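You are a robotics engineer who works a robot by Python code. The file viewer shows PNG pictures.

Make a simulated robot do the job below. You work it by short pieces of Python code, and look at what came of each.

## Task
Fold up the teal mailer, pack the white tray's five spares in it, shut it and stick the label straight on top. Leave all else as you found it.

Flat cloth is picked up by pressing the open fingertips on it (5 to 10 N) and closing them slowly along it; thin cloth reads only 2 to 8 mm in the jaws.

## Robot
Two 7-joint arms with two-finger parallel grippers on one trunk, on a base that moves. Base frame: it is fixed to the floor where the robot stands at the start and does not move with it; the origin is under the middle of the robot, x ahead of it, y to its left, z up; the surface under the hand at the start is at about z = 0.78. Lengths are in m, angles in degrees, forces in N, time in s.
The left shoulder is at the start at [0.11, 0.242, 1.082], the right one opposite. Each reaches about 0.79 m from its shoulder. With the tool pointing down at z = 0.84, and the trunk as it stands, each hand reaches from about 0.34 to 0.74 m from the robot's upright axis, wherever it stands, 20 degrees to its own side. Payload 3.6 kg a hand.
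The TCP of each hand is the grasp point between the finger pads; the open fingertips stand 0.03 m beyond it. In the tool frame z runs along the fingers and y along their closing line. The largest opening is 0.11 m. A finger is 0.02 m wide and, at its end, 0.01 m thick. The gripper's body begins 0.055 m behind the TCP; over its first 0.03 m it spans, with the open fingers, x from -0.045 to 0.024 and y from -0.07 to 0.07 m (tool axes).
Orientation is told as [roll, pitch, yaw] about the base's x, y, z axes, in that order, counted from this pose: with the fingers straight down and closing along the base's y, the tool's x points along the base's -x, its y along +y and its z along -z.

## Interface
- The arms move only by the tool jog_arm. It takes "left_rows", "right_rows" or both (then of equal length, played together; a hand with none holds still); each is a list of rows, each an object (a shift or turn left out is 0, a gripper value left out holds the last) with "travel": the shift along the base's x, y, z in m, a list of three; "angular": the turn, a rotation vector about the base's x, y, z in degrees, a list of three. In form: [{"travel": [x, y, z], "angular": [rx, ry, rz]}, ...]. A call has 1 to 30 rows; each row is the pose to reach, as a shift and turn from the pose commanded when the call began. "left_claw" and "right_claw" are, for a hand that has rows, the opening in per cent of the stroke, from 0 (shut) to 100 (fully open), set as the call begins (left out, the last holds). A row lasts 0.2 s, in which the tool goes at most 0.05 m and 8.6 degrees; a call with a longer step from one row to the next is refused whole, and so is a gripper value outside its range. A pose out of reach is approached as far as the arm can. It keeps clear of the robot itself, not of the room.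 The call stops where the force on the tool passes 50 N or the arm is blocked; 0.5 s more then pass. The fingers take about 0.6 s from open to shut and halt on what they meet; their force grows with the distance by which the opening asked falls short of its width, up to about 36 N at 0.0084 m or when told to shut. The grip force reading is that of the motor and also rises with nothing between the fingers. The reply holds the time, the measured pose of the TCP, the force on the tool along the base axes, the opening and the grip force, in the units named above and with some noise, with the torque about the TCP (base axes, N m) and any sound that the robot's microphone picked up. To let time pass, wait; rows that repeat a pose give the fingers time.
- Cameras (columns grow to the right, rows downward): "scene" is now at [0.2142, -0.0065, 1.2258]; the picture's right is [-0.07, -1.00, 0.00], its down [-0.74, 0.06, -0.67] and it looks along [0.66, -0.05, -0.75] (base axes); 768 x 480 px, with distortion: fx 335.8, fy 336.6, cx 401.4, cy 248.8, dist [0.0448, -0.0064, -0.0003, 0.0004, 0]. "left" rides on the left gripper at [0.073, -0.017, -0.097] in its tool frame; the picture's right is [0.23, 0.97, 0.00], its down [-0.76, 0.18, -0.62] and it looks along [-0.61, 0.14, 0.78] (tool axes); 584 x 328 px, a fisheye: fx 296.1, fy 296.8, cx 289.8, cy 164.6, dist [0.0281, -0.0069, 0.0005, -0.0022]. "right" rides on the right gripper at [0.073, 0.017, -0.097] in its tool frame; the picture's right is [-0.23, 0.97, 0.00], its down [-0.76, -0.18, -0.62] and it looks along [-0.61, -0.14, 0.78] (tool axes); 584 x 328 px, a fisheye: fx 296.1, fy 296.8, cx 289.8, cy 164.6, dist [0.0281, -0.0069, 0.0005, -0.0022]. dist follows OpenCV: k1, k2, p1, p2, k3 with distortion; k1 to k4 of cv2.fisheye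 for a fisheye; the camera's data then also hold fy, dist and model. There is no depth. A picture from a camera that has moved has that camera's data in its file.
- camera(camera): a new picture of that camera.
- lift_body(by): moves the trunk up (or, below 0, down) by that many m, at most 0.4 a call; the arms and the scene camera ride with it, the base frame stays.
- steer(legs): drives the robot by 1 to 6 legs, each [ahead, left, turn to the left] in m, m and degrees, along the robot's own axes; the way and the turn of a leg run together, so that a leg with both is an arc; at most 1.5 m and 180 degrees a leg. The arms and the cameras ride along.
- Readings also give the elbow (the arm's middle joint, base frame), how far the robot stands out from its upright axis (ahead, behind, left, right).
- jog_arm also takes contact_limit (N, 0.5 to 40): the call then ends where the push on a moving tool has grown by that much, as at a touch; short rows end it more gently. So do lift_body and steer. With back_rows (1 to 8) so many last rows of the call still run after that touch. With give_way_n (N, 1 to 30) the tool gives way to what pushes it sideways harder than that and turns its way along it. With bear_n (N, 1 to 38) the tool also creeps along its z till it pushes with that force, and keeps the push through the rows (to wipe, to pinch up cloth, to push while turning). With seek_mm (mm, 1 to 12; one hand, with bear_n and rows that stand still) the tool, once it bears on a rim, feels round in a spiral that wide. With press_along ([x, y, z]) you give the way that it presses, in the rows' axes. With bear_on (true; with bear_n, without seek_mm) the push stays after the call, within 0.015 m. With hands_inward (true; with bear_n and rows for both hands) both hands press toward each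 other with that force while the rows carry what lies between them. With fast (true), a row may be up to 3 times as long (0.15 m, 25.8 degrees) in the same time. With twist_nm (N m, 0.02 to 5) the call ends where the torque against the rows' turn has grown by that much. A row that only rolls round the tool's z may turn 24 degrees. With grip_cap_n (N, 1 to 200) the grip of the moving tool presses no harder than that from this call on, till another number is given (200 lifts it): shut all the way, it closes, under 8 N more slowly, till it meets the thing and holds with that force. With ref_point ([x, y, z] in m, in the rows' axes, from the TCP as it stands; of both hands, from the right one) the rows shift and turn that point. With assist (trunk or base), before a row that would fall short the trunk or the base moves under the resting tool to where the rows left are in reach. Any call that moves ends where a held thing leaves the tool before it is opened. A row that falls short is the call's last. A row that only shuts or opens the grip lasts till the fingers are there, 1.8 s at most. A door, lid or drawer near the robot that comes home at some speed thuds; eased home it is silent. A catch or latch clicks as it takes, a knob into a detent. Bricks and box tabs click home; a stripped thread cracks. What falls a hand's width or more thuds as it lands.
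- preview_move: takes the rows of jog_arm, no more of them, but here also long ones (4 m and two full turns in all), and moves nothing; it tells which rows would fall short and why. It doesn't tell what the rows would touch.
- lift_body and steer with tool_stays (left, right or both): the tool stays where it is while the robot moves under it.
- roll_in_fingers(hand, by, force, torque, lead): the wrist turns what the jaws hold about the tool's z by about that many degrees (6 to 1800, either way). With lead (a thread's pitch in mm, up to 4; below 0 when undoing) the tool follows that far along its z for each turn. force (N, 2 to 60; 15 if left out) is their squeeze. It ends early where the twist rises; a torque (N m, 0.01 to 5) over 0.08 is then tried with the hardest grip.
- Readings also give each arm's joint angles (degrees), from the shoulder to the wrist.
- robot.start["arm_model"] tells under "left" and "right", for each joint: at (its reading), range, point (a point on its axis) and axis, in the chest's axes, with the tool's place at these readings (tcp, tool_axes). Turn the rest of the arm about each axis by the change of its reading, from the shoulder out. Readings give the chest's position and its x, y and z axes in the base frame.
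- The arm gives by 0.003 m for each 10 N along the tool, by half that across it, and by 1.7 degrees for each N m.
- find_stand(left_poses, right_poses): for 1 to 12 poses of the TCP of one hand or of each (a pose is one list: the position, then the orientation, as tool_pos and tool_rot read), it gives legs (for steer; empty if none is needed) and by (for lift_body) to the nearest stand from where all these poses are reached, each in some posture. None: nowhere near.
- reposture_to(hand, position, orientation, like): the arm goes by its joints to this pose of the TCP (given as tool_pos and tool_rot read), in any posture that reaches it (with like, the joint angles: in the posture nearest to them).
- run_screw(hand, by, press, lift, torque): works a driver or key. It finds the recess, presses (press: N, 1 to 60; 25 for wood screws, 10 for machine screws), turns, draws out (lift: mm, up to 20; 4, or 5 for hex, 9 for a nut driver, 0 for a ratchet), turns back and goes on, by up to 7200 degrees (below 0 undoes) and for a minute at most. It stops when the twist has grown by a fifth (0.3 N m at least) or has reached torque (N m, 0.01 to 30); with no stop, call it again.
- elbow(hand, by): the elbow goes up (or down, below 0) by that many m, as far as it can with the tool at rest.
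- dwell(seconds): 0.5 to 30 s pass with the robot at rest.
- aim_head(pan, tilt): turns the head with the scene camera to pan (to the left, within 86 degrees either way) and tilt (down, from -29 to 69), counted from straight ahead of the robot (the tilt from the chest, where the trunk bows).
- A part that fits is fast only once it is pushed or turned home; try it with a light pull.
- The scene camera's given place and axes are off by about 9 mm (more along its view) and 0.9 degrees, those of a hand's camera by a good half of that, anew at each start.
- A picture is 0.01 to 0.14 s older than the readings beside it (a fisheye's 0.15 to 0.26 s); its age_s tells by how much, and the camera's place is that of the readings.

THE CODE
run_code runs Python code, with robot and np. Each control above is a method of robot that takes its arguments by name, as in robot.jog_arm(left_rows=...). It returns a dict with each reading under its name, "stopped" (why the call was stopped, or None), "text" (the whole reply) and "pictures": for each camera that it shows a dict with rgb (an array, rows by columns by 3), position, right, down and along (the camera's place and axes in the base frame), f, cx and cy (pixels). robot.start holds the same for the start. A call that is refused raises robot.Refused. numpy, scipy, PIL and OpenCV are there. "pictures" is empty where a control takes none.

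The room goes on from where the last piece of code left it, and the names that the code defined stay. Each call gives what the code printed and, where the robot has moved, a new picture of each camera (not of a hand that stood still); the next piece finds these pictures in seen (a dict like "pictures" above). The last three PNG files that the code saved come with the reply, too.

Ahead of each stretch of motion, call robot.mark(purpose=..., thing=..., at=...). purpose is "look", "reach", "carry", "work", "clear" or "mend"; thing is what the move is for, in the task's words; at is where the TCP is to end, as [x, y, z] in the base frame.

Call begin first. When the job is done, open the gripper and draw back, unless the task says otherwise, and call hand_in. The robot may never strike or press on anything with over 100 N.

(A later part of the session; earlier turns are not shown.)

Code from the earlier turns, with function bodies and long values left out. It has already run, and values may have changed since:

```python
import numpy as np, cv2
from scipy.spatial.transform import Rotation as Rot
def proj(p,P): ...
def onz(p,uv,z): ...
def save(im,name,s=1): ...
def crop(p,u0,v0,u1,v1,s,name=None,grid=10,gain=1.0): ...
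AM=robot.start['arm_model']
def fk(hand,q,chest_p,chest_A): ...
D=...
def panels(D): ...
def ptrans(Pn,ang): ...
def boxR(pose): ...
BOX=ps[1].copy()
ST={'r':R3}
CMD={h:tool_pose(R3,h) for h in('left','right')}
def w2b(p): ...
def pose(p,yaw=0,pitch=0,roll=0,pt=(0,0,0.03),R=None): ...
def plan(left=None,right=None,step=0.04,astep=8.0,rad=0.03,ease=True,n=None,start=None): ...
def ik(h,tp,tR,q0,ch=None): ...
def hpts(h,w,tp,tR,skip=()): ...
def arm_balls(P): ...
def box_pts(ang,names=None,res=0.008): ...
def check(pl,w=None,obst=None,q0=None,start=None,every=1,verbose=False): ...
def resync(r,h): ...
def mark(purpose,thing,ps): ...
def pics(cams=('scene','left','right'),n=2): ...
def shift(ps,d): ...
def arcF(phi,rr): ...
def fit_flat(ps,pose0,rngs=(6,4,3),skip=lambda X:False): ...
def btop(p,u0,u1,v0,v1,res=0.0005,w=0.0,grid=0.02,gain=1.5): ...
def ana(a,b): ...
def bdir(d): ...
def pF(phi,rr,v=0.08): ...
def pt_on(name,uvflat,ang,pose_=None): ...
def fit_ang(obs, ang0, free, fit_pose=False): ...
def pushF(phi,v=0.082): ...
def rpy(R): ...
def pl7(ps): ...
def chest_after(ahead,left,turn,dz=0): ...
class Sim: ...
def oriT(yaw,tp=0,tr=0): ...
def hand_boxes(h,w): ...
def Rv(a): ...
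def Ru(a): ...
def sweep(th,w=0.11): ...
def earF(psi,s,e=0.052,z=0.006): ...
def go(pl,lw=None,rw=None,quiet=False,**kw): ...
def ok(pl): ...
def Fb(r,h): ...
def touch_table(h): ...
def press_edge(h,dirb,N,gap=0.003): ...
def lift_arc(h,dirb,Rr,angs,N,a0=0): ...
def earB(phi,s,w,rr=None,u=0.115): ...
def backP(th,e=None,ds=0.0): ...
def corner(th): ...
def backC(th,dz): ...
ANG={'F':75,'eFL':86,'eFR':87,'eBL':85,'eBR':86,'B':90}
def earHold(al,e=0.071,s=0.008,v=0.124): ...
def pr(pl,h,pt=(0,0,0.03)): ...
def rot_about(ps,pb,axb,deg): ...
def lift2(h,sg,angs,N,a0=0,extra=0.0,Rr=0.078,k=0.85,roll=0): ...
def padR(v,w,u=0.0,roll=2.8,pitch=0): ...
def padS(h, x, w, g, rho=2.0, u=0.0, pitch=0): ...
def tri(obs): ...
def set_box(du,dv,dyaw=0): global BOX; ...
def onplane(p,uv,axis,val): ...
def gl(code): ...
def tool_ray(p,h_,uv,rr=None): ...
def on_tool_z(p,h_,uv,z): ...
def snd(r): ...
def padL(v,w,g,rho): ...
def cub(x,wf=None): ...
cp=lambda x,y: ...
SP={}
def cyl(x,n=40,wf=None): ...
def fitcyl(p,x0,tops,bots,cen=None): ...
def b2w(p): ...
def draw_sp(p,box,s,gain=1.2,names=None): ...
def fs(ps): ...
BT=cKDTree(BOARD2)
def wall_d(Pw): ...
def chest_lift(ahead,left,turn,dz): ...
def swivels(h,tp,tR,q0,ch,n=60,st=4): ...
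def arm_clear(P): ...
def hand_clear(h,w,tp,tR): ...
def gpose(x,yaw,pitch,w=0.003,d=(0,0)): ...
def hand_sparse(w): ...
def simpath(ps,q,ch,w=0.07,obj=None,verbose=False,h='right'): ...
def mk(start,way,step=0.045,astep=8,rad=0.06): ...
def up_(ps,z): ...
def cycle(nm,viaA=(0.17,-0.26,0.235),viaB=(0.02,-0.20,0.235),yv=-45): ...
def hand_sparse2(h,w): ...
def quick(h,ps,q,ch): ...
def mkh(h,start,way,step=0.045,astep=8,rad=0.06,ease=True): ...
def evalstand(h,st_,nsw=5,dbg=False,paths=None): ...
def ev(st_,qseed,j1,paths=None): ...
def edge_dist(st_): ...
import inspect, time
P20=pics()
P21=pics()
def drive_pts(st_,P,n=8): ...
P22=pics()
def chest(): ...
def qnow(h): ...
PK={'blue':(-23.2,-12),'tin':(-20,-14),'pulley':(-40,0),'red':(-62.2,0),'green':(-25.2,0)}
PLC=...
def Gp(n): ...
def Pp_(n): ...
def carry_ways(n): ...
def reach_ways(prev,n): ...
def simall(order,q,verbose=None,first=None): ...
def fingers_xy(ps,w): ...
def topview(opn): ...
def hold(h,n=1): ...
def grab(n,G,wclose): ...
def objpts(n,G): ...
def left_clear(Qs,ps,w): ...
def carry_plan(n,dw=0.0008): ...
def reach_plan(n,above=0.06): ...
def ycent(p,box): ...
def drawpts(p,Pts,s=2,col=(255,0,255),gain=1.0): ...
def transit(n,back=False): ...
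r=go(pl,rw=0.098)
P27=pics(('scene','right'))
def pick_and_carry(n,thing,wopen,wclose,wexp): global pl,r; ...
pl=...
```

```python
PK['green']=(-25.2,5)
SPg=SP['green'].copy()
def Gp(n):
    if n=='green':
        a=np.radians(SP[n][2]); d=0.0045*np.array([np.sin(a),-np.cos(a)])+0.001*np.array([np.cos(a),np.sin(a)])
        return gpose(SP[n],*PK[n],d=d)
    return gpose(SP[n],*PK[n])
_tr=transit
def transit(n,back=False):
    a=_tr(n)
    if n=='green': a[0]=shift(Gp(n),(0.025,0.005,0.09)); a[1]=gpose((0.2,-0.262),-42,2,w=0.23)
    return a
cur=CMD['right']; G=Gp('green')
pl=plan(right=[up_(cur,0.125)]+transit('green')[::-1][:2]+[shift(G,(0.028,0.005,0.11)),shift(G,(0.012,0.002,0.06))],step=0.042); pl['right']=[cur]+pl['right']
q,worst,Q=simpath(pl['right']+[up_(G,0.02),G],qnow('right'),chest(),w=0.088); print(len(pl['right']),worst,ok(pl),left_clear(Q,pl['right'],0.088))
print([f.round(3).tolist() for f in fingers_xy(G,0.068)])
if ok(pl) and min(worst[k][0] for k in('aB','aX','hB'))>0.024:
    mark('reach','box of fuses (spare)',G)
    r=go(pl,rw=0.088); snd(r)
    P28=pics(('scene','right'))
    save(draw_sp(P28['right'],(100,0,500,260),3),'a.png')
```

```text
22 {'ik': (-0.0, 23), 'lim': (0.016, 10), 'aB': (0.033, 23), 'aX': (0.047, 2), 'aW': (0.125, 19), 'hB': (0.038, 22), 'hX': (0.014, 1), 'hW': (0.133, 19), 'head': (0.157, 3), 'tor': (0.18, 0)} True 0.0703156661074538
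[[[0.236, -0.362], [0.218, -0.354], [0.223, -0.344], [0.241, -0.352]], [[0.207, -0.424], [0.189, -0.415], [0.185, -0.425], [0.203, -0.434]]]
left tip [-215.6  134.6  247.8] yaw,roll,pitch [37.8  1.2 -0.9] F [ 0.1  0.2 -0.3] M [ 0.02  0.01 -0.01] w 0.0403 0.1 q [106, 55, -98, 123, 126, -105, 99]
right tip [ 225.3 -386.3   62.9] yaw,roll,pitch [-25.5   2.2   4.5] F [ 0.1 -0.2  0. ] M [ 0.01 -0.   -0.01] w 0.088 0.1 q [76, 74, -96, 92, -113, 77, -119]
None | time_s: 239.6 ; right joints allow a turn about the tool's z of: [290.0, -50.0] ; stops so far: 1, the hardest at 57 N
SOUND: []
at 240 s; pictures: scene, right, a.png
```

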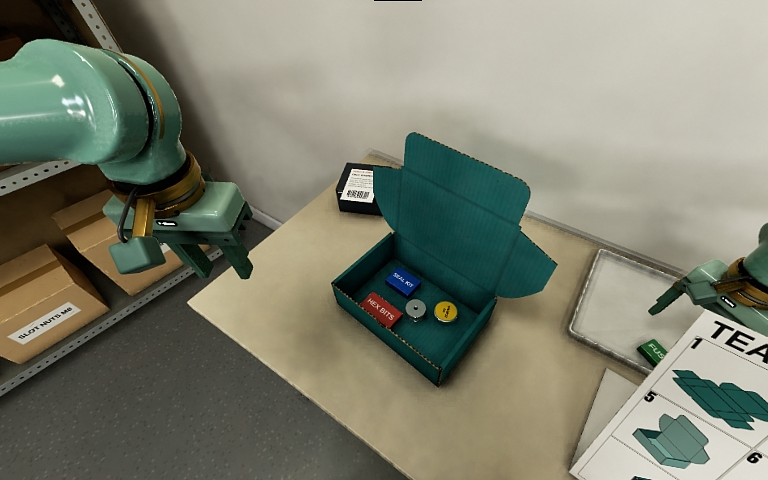

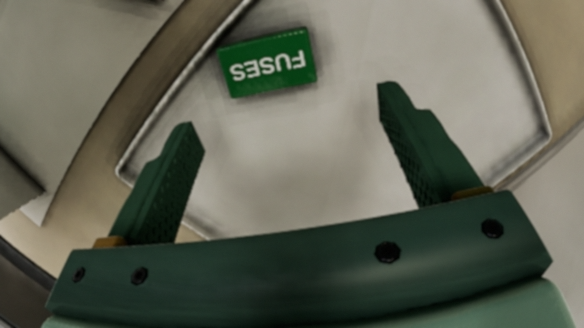

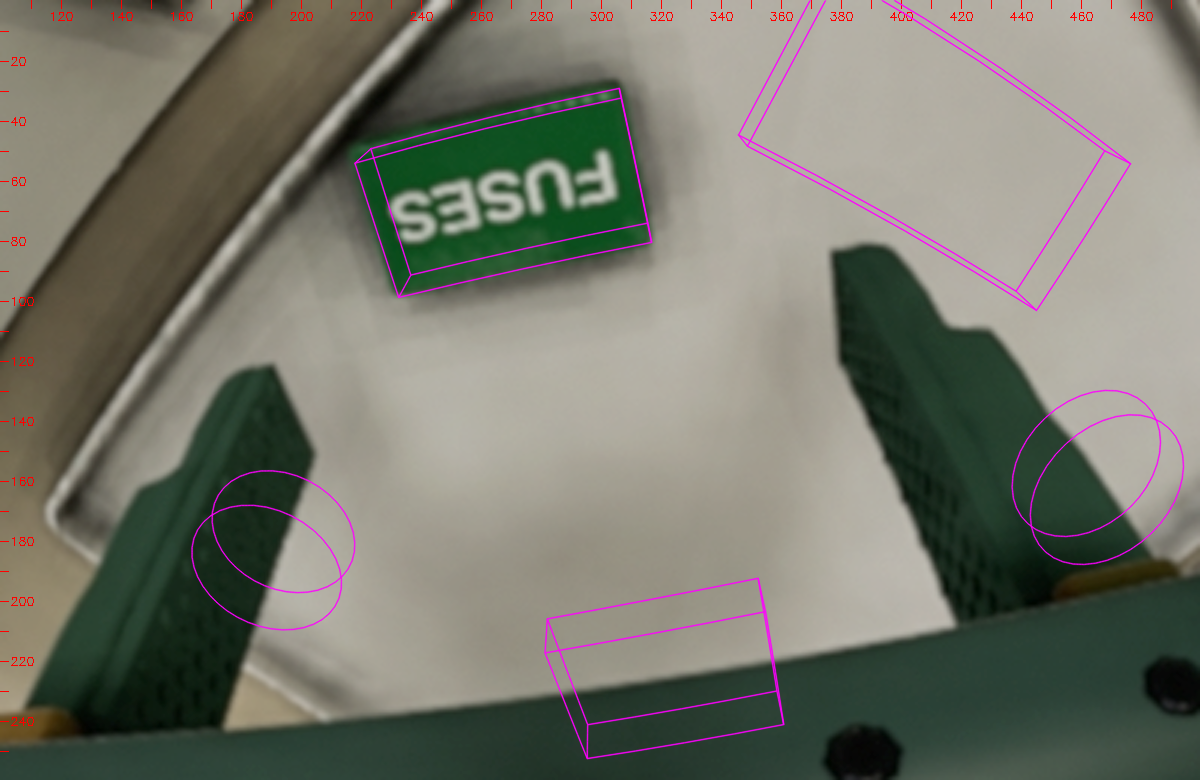

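```python
p=P28['right']; im=crop(p,160,0,360,130,6,grid=10,gain=1.3)
G=Gp('green')
for Fq in fingers_xy(G,0.068):
    for z_,c_ in((0.001,(255,0,255)),(0.009,(0,255,255))):
        uv=proj(p,b2w(np.c_[Fq,np.full(4,z_)])); cv2.polylines(im,[((uv-[160,0]+.5)*6).astype(np.int32)],True,c_,1)
save(im,'a.png')
for uv in[(216,49),(232.5,97.5),(316,80),(306,31)]: print(w2b(onz(p,uv,BOX[2]+0.0146)).round(4))
```

```text
[[ 0.1798 -0.4047  0.0146]]
[[ 0.2098 -0.4184  0.0146]]
[[ 0.2334 -0.3695  0.0146]]
[[ 0.2054 -0.3561  0.0146]]
at 240 s; pictures: a.png
```

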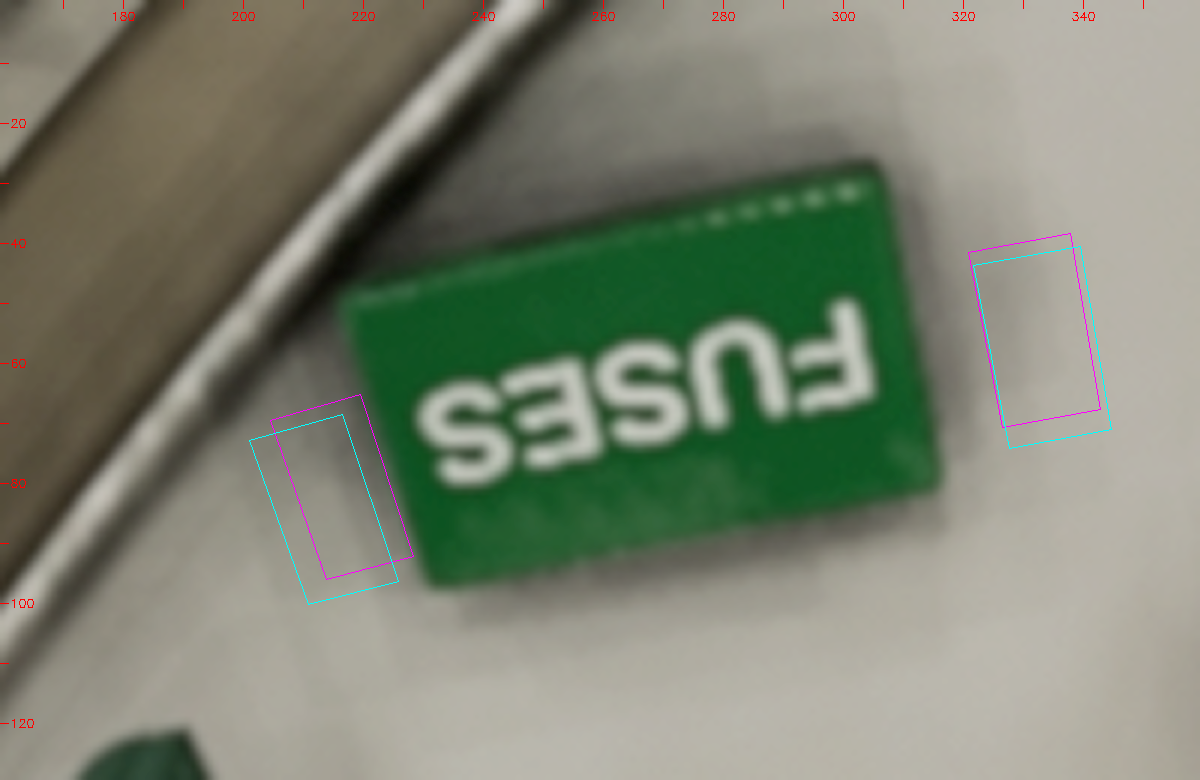

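```python
SP['green'][:2]=[0.2073,-0.3874]; PLC['green']=(-0.037,-0.056,0)
G=Gp('green'); pl=plan(right=[up_(G,0.028),up_(G,0.004)],step=0.03); pl['right'].append(G)
q,worst,Q=simpath(pl['right'],qnow('right'),chest(),w=0.07); print(len(pl['right']),worst)
if ok(pl) and min(worst[k][0] for k in('aB','aX','hB','hW','aW'))>0.015:
    r=go(pl,rw=0.07)
    if not r['stopped'] and abs(r['right_force'][2])<4:
        r=go(hold('right'),rw=0.049)
        pl=carry_plan('green',dw=0.0)
        q,worst,Q=simpath(pl['right'],qnow('right'),chest(),w=0.055,obj=objpts('green',G)); lc=left_clear(Q,pl['right'],0.055); print(worst,lc)
        if abs(r['right_grip_width']-0.055)<0.004 and r['right_grasp_force']>12 and ok(pl) and worst['hX'][0]>0.007 and worst['aX'][0]>0.015 and worst['aB'][0]>0.015 and worst['hB'][0]>0.015:
            mark('carry','box of fuses (spare)',pl['right'][-1]); r=go(pl); snd(r)
```

```text
3 {'ik': (-0.0, 2), 'lim': (0.049, 2), 'aB': (0.03, 2), 'aX': (0.199, 2), 'aW': (0.148, 0), 'hB': (0.037, 1), 'hX': (0.147, 0), 'hW': (0.156, 0), 'head': (0.224, 0), 'tor': (0.366, 2)}
left tip [-215.6  134.6  247.9] yaw,roll,pitch [37.8  1.2 -1.1] F [-0.6 -0.2  0.8] M [-0.01  0.01 -0.03] w 0.0403 0.2 q [106, 55, -98, 123, 126, -105, 99]
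right tip [ 211.2 -388.6    3. ] yaw,roll,pitch [-25.2   2.1   4.5] F [-0.3 -0.1  0. ] M [ 0.   -0.02  0.04] w 0.0701 0.0 q [68, 70, -97, 88, -112, 67, -115]
None | time_s: 240.6 ; right joints allow a turn about the tool's z of: [290.0, -60.0] ; stops so far: 1, the hardest at 57 N
left tip [-215.7  134.7  247.8] yaw,roll,pitch [37.8  1.2 -0.9] F [-0.1 -0.5  0.3] M [-0.    0.02  0.03] w 0.0403 0.1 q [106, 55, -98, 123, 126, -105, 99]
right tip [ 211.3 -388.6    3. ] yaw,roll,pitch [-25.7   2.2   4.5] F [-0.2 -0.8  0.9] M [ 0.02 -0.01 -0.05] w 0.0552 21.2 q [68, 70, -97, 88, -112, 66, -115]
None | time_s: 241.6 ; right joints allow a turn about the tool's z of: [290.0, -60.0] ; stops so far: 1, the hardest at 57 N
{'ik': (-0.0, 22), 'lim': (0.016, 11), 'aB': (0.012, 22), 'aX': (0.036, 22), 'aW': (0.128, 2), 'hB': (0.042, 0), 'hX': (0.009, 22), 'hW': (0.136, 2), 'head': (0.185, 17), 'tor': (0.199, 12)} 0.14708621489266774
at 242 s; pictures: scene, right
```

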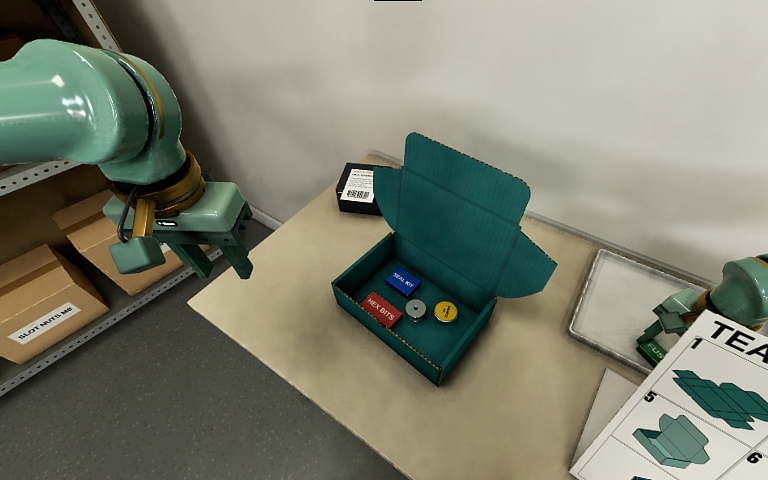

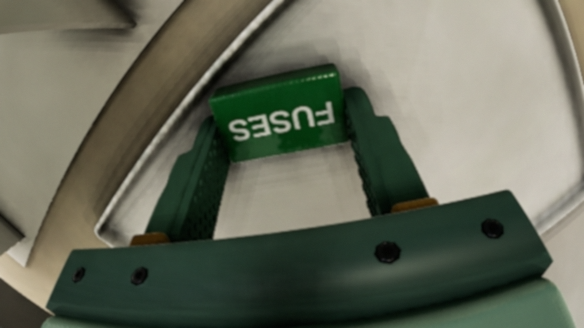

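```python
def carry_to(n,Pn):
    a=plan(right=transit(n)+[up_(Pn,0.125),up_(Pn,0.004)],step=0.042); a['right']+=[up_(Pn,0.001),Pn]; return a
for (u_,v_,yw,pt_) in [(-0.037,-0.056,0,5),(-0.037,-0.056,0,0),(-0.037,-0.056,0,-2),(-0.037,-0.052,0,0),(-0.037,-0.052,10,0),(-0.037,-0.052,-15,0)]:
    Pn=gpose((u_,v_),yw,pt_,w=0.0045); a=carry_to('green',Pn)
    q,worst,Q=simpath(a['right'],qnow('right'),chest(),w=0.055,obj=objpts('green',G)); print((u_,v_,yw,pt_),{k:worst[k] for k in('ik','lim','aB','aX','hB','hX')},q.round(),w2b(fk('right',q,*chest())[2][3]).round(3))
```

```text
(-0.037, -0.056, 0, 5) {'ik': (-0.0, 22), 'lim': (0.016, 11), 'aB': (0.012, 21), 'aX': (0.036, 21), 'hB': (0.042, 0), 'hX': (0.011, 22)} [  72.   16. -100.   85. -132.   84.  -91.] [ 0.071 -0.314  0.322]
(-0.037, -0.056, 0, 0) {'ik': (-0.0, 22), 'lim': (0.015, 11), 'aB': (0.019, 22), 'aX': (0.045, 22), 'hB': (0.042, 0), 'hX': (0.012, 22)} [  73.   14. -103.   87. -137.   85.  -86.] [ 0.068 -0.306  0.326]
(-0.037, -0.056, 0, -2) {'ik': (-0.0, 22), 'lim': (0.015, 11), 'aB': (0.022, 21), 'aX': (0.049, 21), 'hB': (0.042, 0), 'hX': (0.011, 22)} [  74.   14. -104.   88. -139.   86.  -84.] [ 0.067 -0.302  0.328]
(-0.037, -0.052, 0, 0) {'ik': (-0.0, 22), 'lim': (0.015, 11), 'aB': (0.02, 22), 'aX': (0.045, 22), 'hB': (0.042, 0), 'hX': (0.014, 22)} [  73.   14. -103.   86. -137.   85.  -86.] [ 0.066 -0.303  0.326]
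(-0.037, -0.052, 10, 0) {'ik': (-0.0, 23), 'lim': (0.016, 11), 'aB': (0.024, 23), 'aX': (0.046, 23), 'hB': (0.042, 0), 'hX': (0.012, 23)} [  74.   14. -104.   86. -135.   84.  -96.] [ 0.067 -0.301  0.33 ]
(-0.037, -0.052, -15, 0) {'ik': (-0.0, 21), 'lim': (0.016, 11), 'aB': (0.015, 21), 'aX': (0.044, 21), 'hB': (0.042, 0), 'hX': (0.012, 21)} [  72.   14. -101.   86. -139.   87.  -73.] [ 0.065 -0.306  0.32 ]
at 242 s; pictures: none, as the robot has not moved
```

```python
Pn=gpose((-0.037,-0.053),3,0,w=0.0048); pl=carry_to('green',Pn)
q,worst,Q=simpath(pl['right'],qnow('right'),chest(),w=0.055,obj=objpts('green',G)); print(worst)
if ok(pl):
    mark('carry','box of fuses (spare)',pl['right'][-1]); r=go(pl); snd(r)
    P29=pics()
```

```text
{'ik': (-0.0, 22), 'lim': (0.016, 11), 'aB': (0.021, 22), 'aX': (0.046, 22), 'aW': (0.128, 2), 'hB': (0.042, 0), 'hX': (0.013, 22), 'hW': (0.136, 2), 'head': (0.181, 17), 'tor': (0.195, 12)}
left tip [-215.7  134.8  247.7] yaw,roll,pitch [37.8  1.2 -0.9] F [ 0.  -0.2 -1. ] M [-0.01  0.    0.  ] w 0.0403 0.0 q [105, 55, -98, 123, 126, -105, 99]
right tip [-36.4 -53.1   3.2] yaw,roll,pitch [ 2.6 -0.1  0.1] F [ 0.5 -0.1 -0.7] M [ 0.01  0.01 -0.01] w 0.0552 21.4 q [74, 14, -104, 86, -135, 83, -88]
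None | time_s: 246.7 ; right joints allow a turn about the tool's z of: [280.0, -100.0] ; stops so far: 1, the hardest at 57 N
SOUND: []
at 247 s; pictures: scene, right
```

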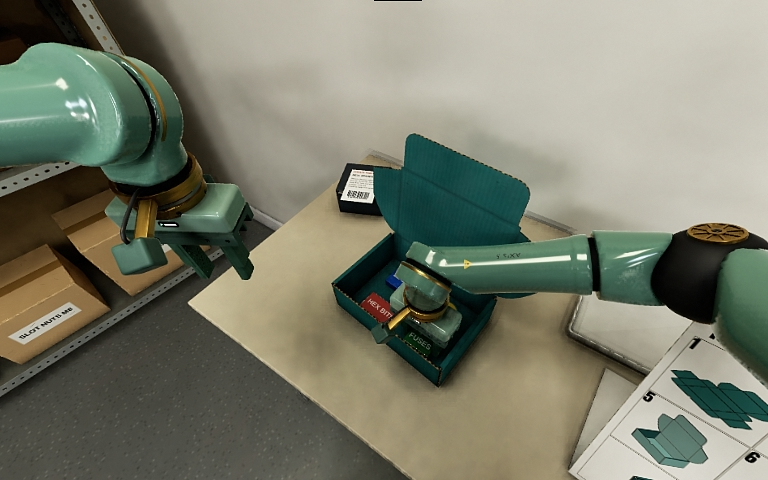

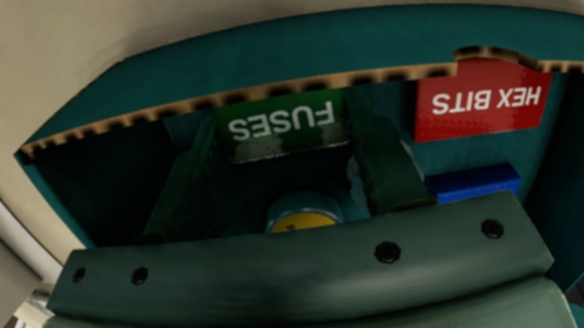

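```python
print(D); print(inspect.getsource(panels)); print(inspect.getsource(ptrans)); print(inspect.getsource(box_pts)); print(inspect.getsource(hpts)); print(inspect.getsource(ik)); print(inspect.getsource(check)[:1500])
save(crop(P20['scene'],255,25,405,225,6,grid=10,gain=1.4),'a.png'); save(crop(P20['scene'],400,25,550,225,6,grid=10,gain=1.4),'b.png')
```

```text
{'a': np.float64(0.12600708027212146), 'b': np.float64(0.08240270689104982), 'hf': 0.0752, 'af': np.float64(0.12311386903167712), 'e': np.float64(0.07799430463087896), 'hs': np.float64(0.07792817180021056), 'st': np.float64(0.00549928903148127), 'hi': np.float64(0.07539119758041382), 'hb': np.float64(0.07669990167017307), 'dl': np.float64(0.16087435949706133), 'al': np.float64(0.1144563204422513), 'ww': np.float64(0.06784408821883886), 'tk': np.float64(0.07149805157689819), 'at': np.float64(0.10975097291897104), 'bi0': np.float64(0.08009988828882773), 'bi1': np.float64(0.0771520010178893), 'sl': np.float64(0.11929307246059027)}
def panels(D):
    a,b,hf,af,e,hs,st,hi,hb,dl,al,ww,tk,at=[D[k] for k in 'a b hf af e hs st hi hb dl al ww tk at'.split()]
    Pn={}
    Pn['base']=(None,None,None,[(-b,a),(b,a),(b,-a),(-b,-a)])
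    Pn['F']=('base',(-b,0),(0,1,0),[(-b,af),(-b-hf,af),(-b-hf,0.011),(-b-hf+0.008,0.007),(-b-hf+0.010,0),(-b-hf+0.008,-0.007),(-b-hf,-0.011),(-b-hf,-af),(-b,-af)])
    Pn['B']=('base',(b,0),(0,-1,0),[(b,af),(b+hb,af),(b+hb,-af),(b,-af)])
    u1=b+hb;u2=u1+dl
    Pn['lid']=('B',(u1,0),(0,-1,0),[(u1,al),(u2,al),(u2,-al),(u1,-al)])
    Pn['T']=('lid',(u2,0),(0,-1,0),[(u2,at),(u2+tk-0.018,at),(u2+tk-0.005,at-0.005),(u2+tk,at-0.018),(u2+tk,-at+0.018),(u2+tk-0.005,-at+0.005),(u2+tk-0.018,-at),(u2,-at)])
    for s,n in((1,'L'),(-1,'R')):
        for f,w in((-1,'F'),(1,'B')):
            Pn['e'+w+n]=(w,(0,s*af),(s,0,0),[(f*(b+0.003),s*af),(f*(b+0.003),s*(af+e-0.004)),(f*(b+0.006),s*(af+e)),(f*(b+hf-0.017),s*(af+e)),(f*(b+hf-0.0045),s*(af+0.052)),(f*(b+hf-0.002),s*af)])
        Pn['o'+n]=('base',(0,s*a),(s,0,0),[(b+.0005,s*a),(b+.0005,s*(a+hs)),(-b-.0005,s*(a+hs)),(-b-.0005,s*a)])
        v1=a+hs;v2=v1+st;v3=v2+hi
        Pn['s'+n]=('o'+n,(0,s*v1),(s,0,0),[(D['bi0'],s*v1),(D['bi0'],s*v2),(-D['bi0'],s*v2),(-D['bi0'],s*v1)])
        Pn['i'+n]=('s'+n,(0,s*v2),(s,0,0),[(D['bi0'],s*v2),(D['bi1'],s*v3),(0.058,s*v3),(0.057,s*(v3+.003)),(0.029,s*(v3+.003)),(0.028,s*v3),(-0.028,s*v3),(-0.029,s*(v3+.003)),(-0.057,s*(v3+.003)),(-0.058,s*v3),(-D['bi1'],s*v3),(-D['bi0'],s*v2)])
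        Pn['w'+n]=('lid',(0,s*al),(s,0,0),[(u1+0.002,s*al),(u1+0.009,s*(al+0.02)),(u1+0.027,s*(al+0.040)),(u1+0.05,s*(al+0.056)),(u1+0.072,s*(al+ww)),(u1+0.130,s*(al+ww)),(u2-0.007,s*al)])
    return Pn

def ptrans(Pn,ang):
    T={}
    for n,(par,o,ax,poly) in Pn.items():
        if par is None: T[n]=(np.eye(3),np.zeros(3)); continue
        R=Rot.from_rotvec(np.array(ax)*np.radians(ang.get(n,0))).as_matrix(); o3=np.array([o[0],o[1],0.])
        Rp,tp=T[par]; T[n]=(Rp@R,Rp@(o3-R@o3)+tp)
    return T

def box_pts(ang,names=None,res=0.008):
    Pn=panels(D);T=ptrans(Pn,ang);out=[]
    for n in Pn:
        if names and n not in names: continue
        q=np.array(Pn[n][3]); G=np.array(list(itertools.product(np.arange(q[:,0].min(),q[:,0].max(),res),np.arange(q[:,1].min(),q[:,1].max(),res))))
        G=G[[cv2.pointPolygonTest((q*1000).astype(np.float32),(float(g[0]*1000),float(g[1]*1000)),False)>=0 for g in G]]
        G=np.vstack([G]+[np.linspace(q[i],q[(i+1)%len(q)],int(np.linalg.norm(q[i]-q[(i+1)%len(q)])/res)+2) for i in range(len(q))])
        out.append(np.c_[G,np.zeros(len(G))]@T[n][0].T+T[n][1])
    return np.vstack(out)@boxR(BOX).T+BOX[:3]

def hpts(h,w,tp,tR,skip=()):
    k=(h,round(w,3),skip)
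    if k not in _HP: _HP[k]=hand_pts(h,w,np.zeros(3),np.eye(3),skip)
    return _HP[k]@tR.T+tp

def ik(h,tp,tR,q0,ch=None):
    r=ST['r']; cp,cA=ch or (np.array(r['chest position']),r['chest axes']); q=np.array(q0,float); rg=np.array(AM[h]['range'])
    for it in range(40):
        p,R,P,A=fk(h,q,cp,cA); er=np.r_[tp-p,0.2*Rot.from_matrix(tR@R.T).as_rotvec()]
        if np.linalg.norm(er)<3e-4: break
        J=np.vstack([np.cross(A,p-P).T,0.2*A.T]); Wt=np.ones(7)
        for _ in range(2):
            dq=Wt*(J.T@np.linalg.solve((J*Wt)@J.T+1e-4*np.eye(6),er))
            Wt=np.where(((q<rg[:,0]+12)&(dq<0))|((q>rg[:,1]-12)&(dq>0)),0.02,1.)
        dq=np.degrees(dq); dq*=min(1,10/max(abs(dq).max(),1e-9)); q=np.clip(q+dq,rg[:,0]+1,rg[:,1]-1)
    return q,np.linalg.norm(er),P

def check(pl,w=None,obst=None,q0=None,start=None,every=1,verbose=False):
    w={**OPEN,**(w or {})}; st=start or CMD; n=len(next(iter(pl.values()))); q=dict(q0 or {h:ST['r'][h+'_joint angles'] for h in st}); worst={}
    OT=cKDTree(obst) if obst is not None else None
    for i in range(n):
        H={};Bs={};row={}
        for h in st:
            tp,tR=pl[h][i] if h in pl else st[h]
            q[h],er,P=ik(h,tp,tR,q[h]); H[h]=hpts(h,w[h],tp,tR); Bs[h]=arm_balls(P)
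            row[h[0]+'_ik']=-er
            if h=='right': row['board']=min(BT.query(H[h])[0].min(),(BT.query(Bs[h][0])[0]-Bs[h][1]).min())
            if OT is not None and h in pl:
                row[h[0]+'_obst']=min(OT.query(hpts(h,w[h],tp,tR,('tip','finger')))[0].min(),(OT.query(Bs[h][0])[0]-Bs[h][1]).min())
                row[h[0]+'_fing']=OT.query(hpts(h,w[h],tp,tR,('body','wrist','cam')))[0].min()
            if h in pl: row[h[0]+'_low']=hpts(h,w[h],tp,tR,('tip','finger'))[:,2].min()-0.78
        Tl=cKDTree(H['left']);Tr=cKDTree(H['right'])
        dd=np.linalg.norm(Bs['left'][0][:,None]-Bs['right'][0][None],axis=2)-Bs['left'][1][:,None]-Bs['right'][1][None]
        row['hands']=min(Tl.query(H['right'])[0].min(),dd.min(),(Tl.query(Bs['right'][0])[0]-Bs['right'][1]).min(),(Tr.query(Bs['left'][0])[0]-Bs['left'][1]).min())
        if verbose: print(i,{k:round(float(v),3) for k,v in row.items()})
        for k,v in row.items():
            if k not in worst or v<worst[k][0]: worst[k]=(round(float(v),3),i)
at 247 s; pictures: a.png, b.png
```

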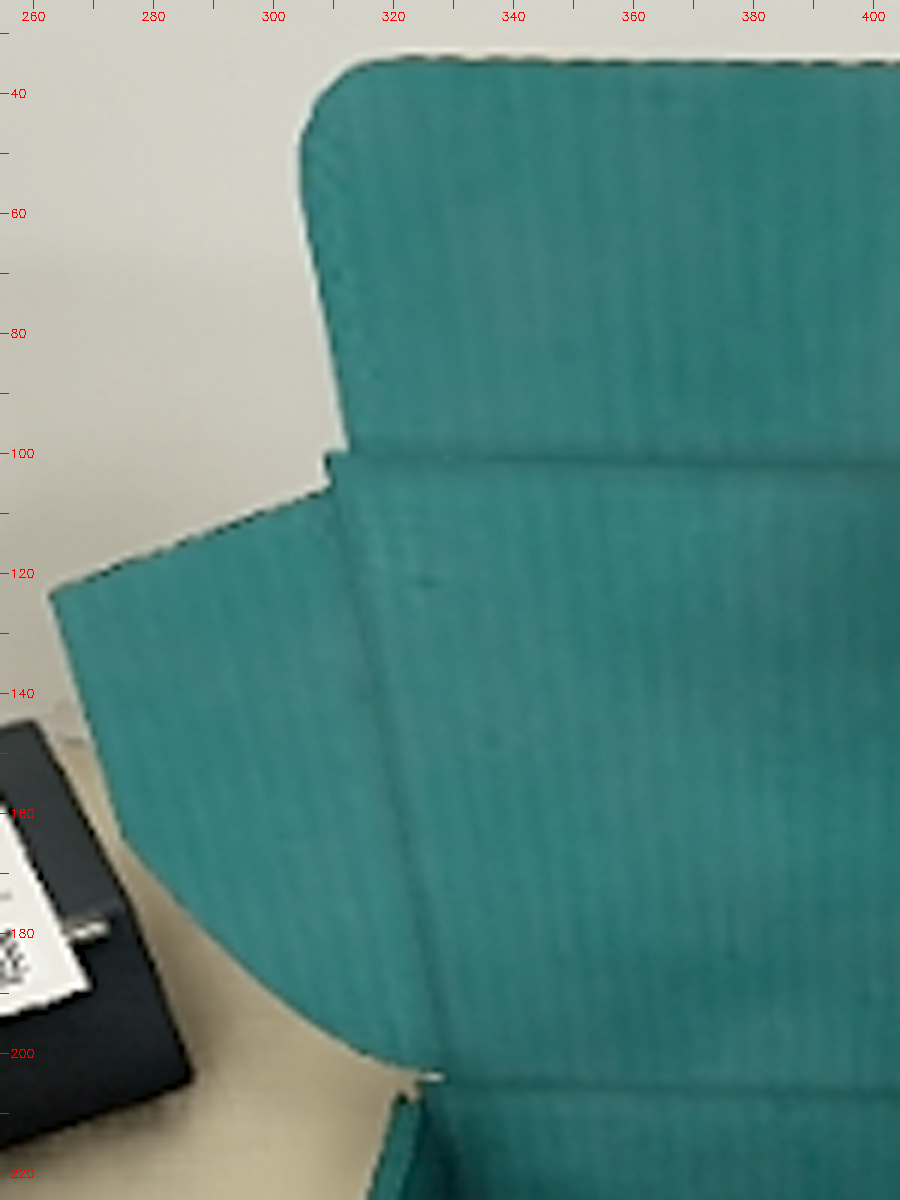

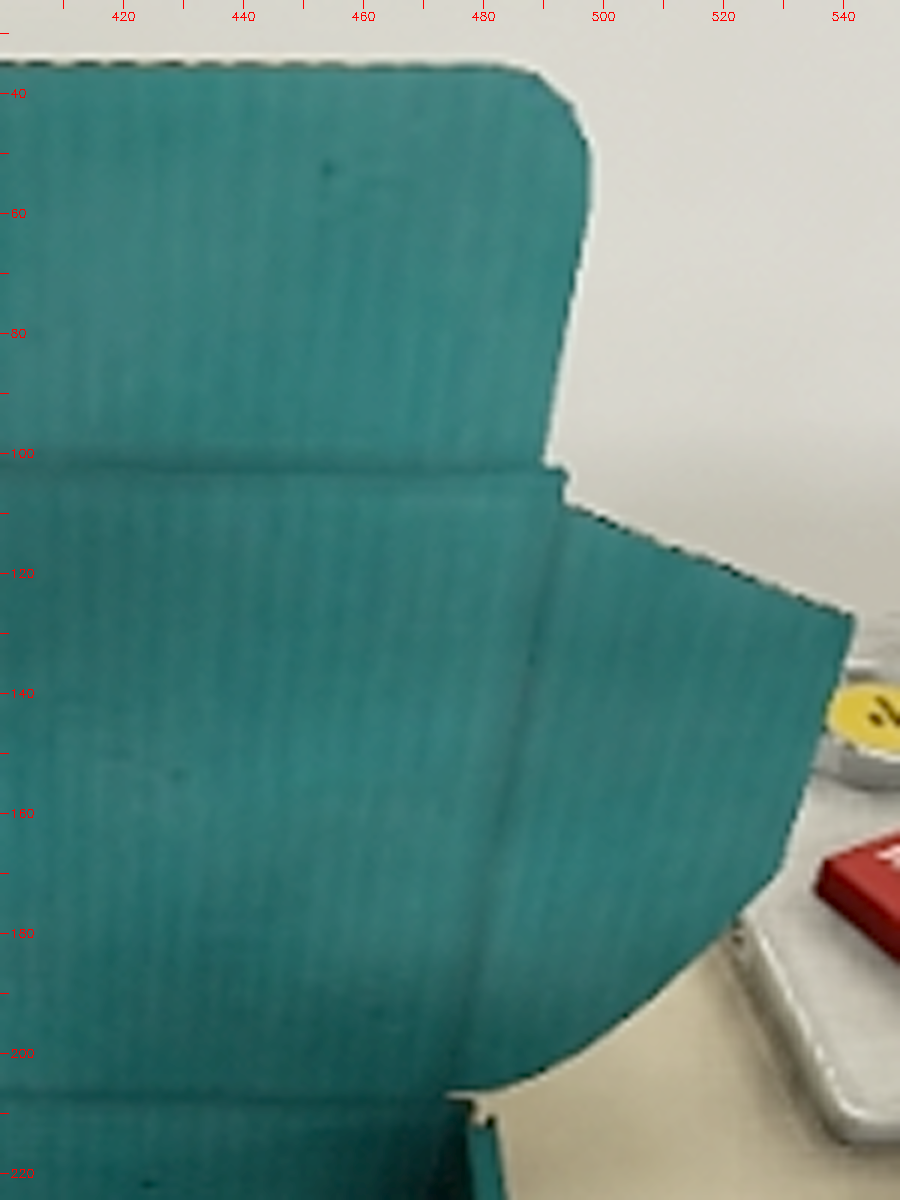

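```python
obs={'cL':[(P20['scene'],(308.6,99.8)),(P22['scene'],(401.8,166.2))],'cR':[(P20['scene'],(494,102.5)),(P22['scene'],(520.2,227.0))],
'tL':[(P20['scene'],(262.8,123.5)),(P22['scene'],(373.0,166.5))],'tR':[(P20['scene'],(542,127.3)),(P22['scene'],(556.5,265.0))]}
for k,o in obs.items():
    X,e=tri(o); print(k,w2b(X).round(4),e)
save(crop(P28['scene'],365,120,570,310,6,grid=10,gain=1.4),'a.png')
```

```text
cL [0.1102 0.118  0.2341] [array([0.5, 0.5]), array([-0.2, -0.4])]
cR [ 0.1073 -0.1132  0.236 ] [array([-0., -0.]), array([0., 0.])]
tL [0.1039 0.1846 0.2046] [array([0.1, 0.1]), array([-0. , -0.1])]
tR [ 0.1048 -0.1809  0.2045] [array([0.2, 0.3]), array([-0. , -0.3])]
at 247 s; pictures: a.png
```

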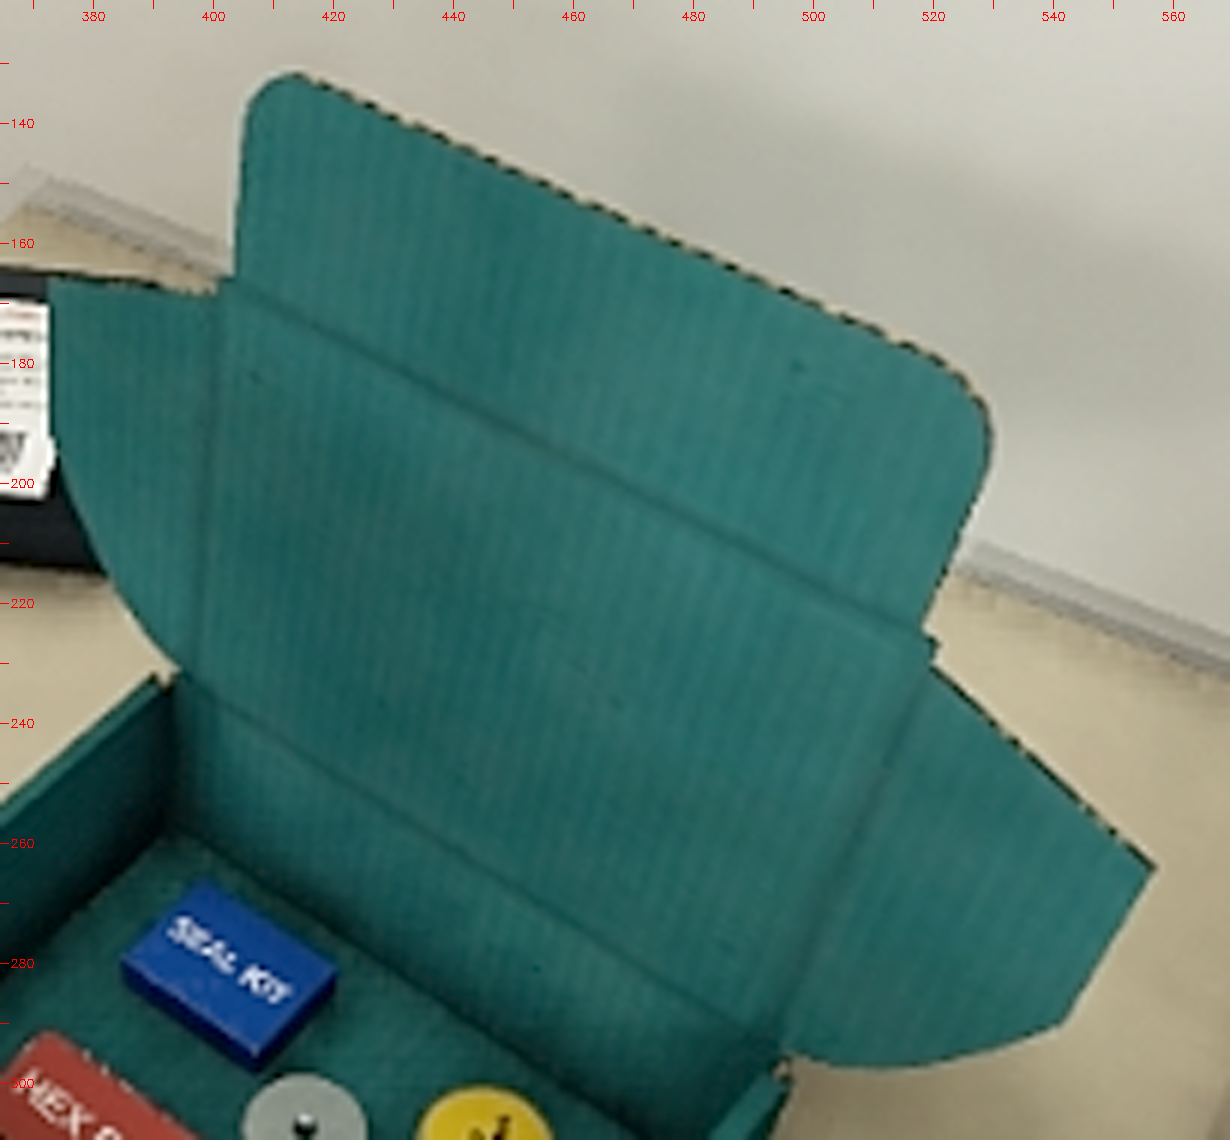

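```python
D['al']=0.112; D['ww']=0.0705; ANG['B']=87.5; ANG['lid']=-5.7
U1=D['b']+D['hb']; U2=U1+D['dl']
def angs(phi,th=0,tk=0): return {**ANG,'lid':180-ANG['B']-phi,'wL':th,'wR':th,'T':tk}
def panel_pose(name,ang,flat,zf,xf):
    R_,t_=ptrans(panels(D),ang)[name]; Rb=boxR(BOX)@R_
    z=np.array(zf,float); x=np.array(xf,float); R=Rb@np.c_[x,np.cross(z,x),z]
    return (boxR(BOX)@(R_@np.array(flat)+t_)+BOX[:3]-0.03*R[:,2],R)
def wing_pose(side,phi,th,s=0.112,d=0.045,beta=32,cam=1,back=0):
    b=np.radians(beta); z=np.array([-np.cos(b),-side*np.sin(b),0])
    return panel_pose('wL' if side>0 else 'wR',angs(phi,th),np.array([U1+s,side*(D['al']+d),-0.00135])-back*z,z,cam*np.array([-np.sin(b),side*np.cos(b),0]))
def tuck_pose(side,phi,tk,t=0.046,v=0.07,beta=50,cam=1,back=0):
    b=np.radians(beta); z=np.array([-np.cos(b),-side*np.sin(b),0])
    return panel_pose('T',angs(phi,0,tk),np.array([U2+t,side*v,-0.00135])-back*z,z,cam*np.array([-np.sin(b),side*np.cos(b),0]))
def apex(phi): return w2b(pt_on('lid',(U2,0,-0.0027),angs(phi))).ravel()
def vblock(phi,tk,w,v=0.0,cam=-1,back=0,pitch=None):
    # jaws straddle the tuck crease; cam=-1: camera towards -v
    inter=180-tk; bis=np.radians(-phi-inter/2); z=np.array([np.cos(bis),0,np.sin(bis)]); A=apex(phi); A[1]=v
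    tip=A+z*((w/2)/np.tan(np.radians(inter/2))-back); x=np.array([0,cam,0.]); R=boxR(BOX)@np.c_[x,np.cross(z,x),z]
    return pose(tip,R=R)
def stand_disp(us,vs,hs):
    x,y,hd=ST['r']['robot x, y, heading']; O=b2w((us,vs,0)).ravel(); d=Rot.from_euler('z',-hd,degrees=True).apply([O[0]-x,O[1]-y,0]); return (d[0],d[1],BOX[3]+hs-hd,0)
def ride(ps,st_):
    x,y,hd=ST['r']['robot x, y, heading']; O=np.array([x,y,0]); Rh=Rot.from_euler('z',hd,degrees=True).as_matrix(); Rt=Rot.from_euler('z',st_[2],degrees=True).as_matrix()
    return (O+Rh@[st_[0],st_[1],0]+Rt@(ps[0]-O)+[0,0,st_[3]],Rt@ps[1])
def run_ik(h,ways,q,ch,start,verbose=False):
    ps=plan(**{h:ways},start={h:start},ease=False)[h]; rg=np.array(AM[h]['range']); m={'ik':(1,0),'lim':(999,0,0),'B':(1,0),'q5':(999,0),'dq':(0,0),'tor':(1,0),'low':(1,0)}
    Cw=np.array(ch[1]).T; tor=np.array([ch[0]+Cw@[0,0,-z] for z in(-0.17,0,0.1,0.2,0.3)])
    for i,(tp,tR) in enumerate(ps):
        q0=q; q,er,P=ik(h,tp,tR,q,ch); C,Rb=arm_balls(P); mg=np.minimum(q-rg[:,0],rg[:,1]-q)
        row={'ik':(-round(er,3),i),'lim':(round(mg.min()),i,int(mg.argmin())),'B':(round(float((BT.query(C)[0]-Rb).min()),3),i),'q5':(round(abs(q[5])),i),'dq':(-round(np.abs(q-q0).max()),i),'tor':(round(float((np.linalg.norm(C[:12,None]-tor[None],axis=2).min(1)-Rb[:12]).min()-0.12),3),i),'low':(round(float((C[:,2]-Rb).min()-0.78),3),i)}
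        for k in m: m[k]=min(m[k],row[k])
        if verbose: print(i,(w2b(tp+tR[:,2]*.03)*1000).round(),np.round(q).astype(int).tolist(),w2b(P[3]).round(2),round(er,4))
    return q,m,ps
PH=98.2
def seqL(cam=1):
    return {'toT':[tuck_pose(1,PH,0,back=0.07,cam=cam),tuck_pose(1,PH,0,cam=cam)],'T':[tuck_pose(1,PH,a,cam=cam) for a in np.linspace(10,118,8)],
     'toW':[tuck_pose(1,PH,105,back=0.05,cam=cam),wing_pose(1,PH,0,back=0.08,cam=cam),wing_pose(1,PH,0,cam=cam)],'W':[wing_pose(1,PH,a,cam=cam) for a in np.linspace(12,97,7)],'lid':[wing_pose(1,a,97,cam=cam) for a in np.linspace(90,50,5)]}
def seqR(cam=1,vc=-1):
    return {'toW':[wing_pose(-1,PH,0,back=0.08,cam=cam),wing_pose(-1,PH,0,cam=cam)],'W':[wing_pose(-1,PH,a,cam=cam) for a in np.linspace(12,97,7)],'lid':[wing_pose(-1,a,97,cam=cam) for a in np.linspace(90,50,5)],
     'toV':[wing_pose(-1,50,97,back=0.09,cam=cam),vblock(50,55,0.06,-0.03,vc,back=0.06),vblock(50,55,0.06,-0.03,vc)],'V':[vblock(40,80,0.06,-0.02,vc),vblock(30,107,0.06,0,vc),vblock(22,107,0.06,0,vc),pose((-0.06,0,0.082),-90*vc,0)]}
for stand in [(-0.46,0,0)]:
    st_=stand_disp(*stand); ch=chest_lift(*st_); print(stand,np.round(st_,3))
    q=qnow('left'); cur=ride(CMD['left'],st_); pr({'left':[cur]},'left')
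    for k,w in seqL().items():
        q,m,ps=run_ik('left',w,q,ch,cur); cur=w[-1]; print('L',k,len(ps),m,np.round(q).astype(int).tolist())
    for cam,vc in((1,-1),(1,1),(-1,1)):
        q=np.array([103.7,52.4,-91.5,126.6,-120.4,111.5,-95.5]); cur=ride(pose((0.04,-0.213,0.268),-7),st_)
        for k,w in seqR(cam,vc).items():
            q,m,ps=run_ik('right',w,q,ch,cur); cur=w[-1]; print('R',cam,vc,k,len(ps),m,np.round(q).astype(int).tolist())
```

```text
(-0.46, 0, 0) [  0.131   0.282 -39.772   0.   ]
[-54.8 228.3 247.8] [-2.   0.2 -1.5]
L toT 14 {'ik': (np.float64(-0.0), 0), 'lim': (18, 11, 4), 'B': (0.505, 13), 'q5': (85, 7), 'dq': (-11, 4), 'tor': (0.258, 0), 'low': (0.327, 13)} [79, 28, -64, 66, 142, -92, -28]
L T 15 {'ik': (np.float64(-0.0), 0), 'lim': (27, 9, 3), 'B': (0.497, 14), 'q5': (3, 12), 'dq': (-11, 13), 'tor': (0.258, 11), 'low': (0.121, 14)} [31, 41, -55, 99, 23, 24, -97]
L toW 17 {'ik': (np.float64(-0.0), 0), 'lim': (25, 14, 4), 'B': (0.524, 0), 'q5': (1, 2), 'dq': (-9, 0), 'tor': (0.26, 1), 'low': (0.143, 0)} [78, 34, -72, 66, 135, -98, -30]
L W 13 {'ik': (np.float64(-0.0), 0), 'lim': (33, 9, 3), 'B': (0.41, 12), 'q5': (74, 4), 'dq': (-14, 7), 'tor': (0.228, 12), 'low': (0.291, 0)} [91, 29, -95, 108, 91, -101, 120]
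L lid 7 {'ik': (np.float64(-0.0), 0), 'lim': (10, 4, 6), 'B': (0.416, 0), 'q5': (103, 0), 'dq': (-12, 5), 'tor': (0.061, 6), 'low': (0.148, 6)} [62, 28, -113, 123, 24, -134, 162]
R 1 -1 toW 19 {'ik': (np.float64(-0.287), 17), 'lim': (1, 8, 6), 'B': (0.083, 18), 'q5': (65, 18), 'dq': (-23, 8), 'tor': (0.227, 0), 'low': (0.29, 18)} [87, 44, -91, 87, -90, 65, -171]
R 1 -1 W 13 {'ik': (np.float64(-0.224), 0), 'lim': (1, 0, 6), 'B': (0.085, 1), 'q5': (35, 4), 'dq': (-18, 7), 'tor': (0.229, 12), 'low': (0.291, 0)} [121, 17, -133, 107, -120, 62, -96]
R 1 -1 lid 7 {'ik': (np.float64(-0.091), 6), 'lim': (1, 2, 4), 'B': (0.241, 0), 'q5': (64, 0), 'dq': (-19, 3), 'tor': (0.03, 6), 'low': (0.192, 6)} [112, -22, -146, 125, -163, 110, -26]
R 1 -1 toV 19 {'ik': (np.float64(-0.229), 17), 'lim': (1, 0, 1), 'B': (0.223, 18), 'q5': (35, 11), 'dq': (-38, 7), 'tor': (-0.0, 1), 'low': (0.2, 0)} [100, 18, -106, 87, -94, 90, -171]
R 1 -1 V 10 {'ik': (np.float64(-0.177), 0), 'lim': (1, 0, 6), 'B': (0.248, 0), 'q5': (33, 8), 'dq': (-25, 8), 'tor': (0.125, 5), 'low': (0.21, 9)} [114, -7, -141, 100, -93, 41, -171]
R 1 1 toW 19 {'ik': (np.float64(-0.287), 17), 'lim': (1, 8, 6), 'B': (0.083, 18), 'q5': (65, 18), 'dq': (-23, 8), 'tor': (0.227, 0), 'low': (0.29, 18)} [87, 44, -91, 87, -90, 65, -171]
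R 1 1 W 13 {'ik': (np.float64(-0.224), 0), 'lim': (1, 0, 6), 'B': (0.085, 1), 'q5': (35, 4), 'dq': (-18, 7), 'tor': (0.229, 12), 'low': (0.291, 0)} [121, 17, -133, 107, -120, 62, -96]
R 1 1 lid 7 {'ik': (np.float64(-0.091), 6), 'lim': (1, 2, 4), 'B': (0.241, 0), 'q5': (64, 0), 'dq': (-19, 3), 'tor': (0.03, 6), 'low': (0.192, 6)} [112, -22, -146, 125, -163, 110, -26]
R 1 1 toV 18 {'ik': (np.float64(-0.087), 1), 'lim': (1, 0, 1), 'B': (0.21, 17), 'q5': (101, 9), 'dq': (-8, 0), 'tor': (-0.0, 1), 'low': (0.2, 0)} [98, 10, -105, 75, -98, 105, -63]
R 1 1 V 10 {'ik': (np.float64(-0.0), 0), 'lim': (13, 5, 4), 'B': (0.191, 9), 'q5': (81, 8), 'dq': (-12, 5), 'tor': (0.125, 5), 'low': (0.21, 9)} [90, 9, -111, 96, -122, 81, -24]
R -1 1 toW 9 {'ik': (np.float64(-0.0), 0), 'lim': (25, 0, 3), 'B': (0.073, 8), 'q5': (94, 8), 'dq': (-10, 6), 'tor': (0.257, 0), 'low': (0.288, 8)} [82, 34, -79, 65, -98, 94, -90]
R -1 1 W 13 {'ik': (np.float64(-0.0), 0), 'lim': (10, 11, 4), 'B': (0.074, 0), 'q5': (77, 4), 'dq': (-13, 0), 'tor': (0.229, 12), 'low': (0.291, 0)} [89, 29, -93, 107, -153, 103, 55]
R -1 1 lid 7 {'ik': (np.float64(-0.091), 6), 'lim': (1, 3, 2), 'B': (0.21, 0), 'q5': (79, 2), 'dq': (-26, 2), 'tor': (0.03, 6), 'low': (0.193, 6)} [112, -22, -146, 125, -163, 110, 154]
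R -1 1 toV 19 {'ik': (np.float64(-0.094), 1), 'lim': (1, 0, 1), 'B': (0.257, 12), 'q5': (34, 11), 'dq': (-38, 7), 'tor': (-0.0, 1), 'low': (0.2, 0)} [111, 3, -128, 75, -68, 88, -65]
R -1 1 V 10 {'ik': (np.float64(-0.0), 0), 'lim': (10, 4, 2), 'B': (0.262, 9), 'q5': (48, 3), 'dq': (-18, 3), 'tor': (0.125, 5), 'low': (0.21, 9)} [107, -1, -133, 96, -95, 54, -15]
at 247 s; pictures: none, as the robot has not moved
```

```python
save(crop(P20['scene'],185,135,300,235,9,grid=10,gain=1.1),'a.png')
save(crop(P21['left'],245,160,355,250,10,grid=10,gain=1.1),'b.png')
save(crop(P28['scene'],325,150,395,225,12,grid=10,gain=1.1),'c.png')
```

```text
at 247 s; pictures: a.png, b.png, c.png
```

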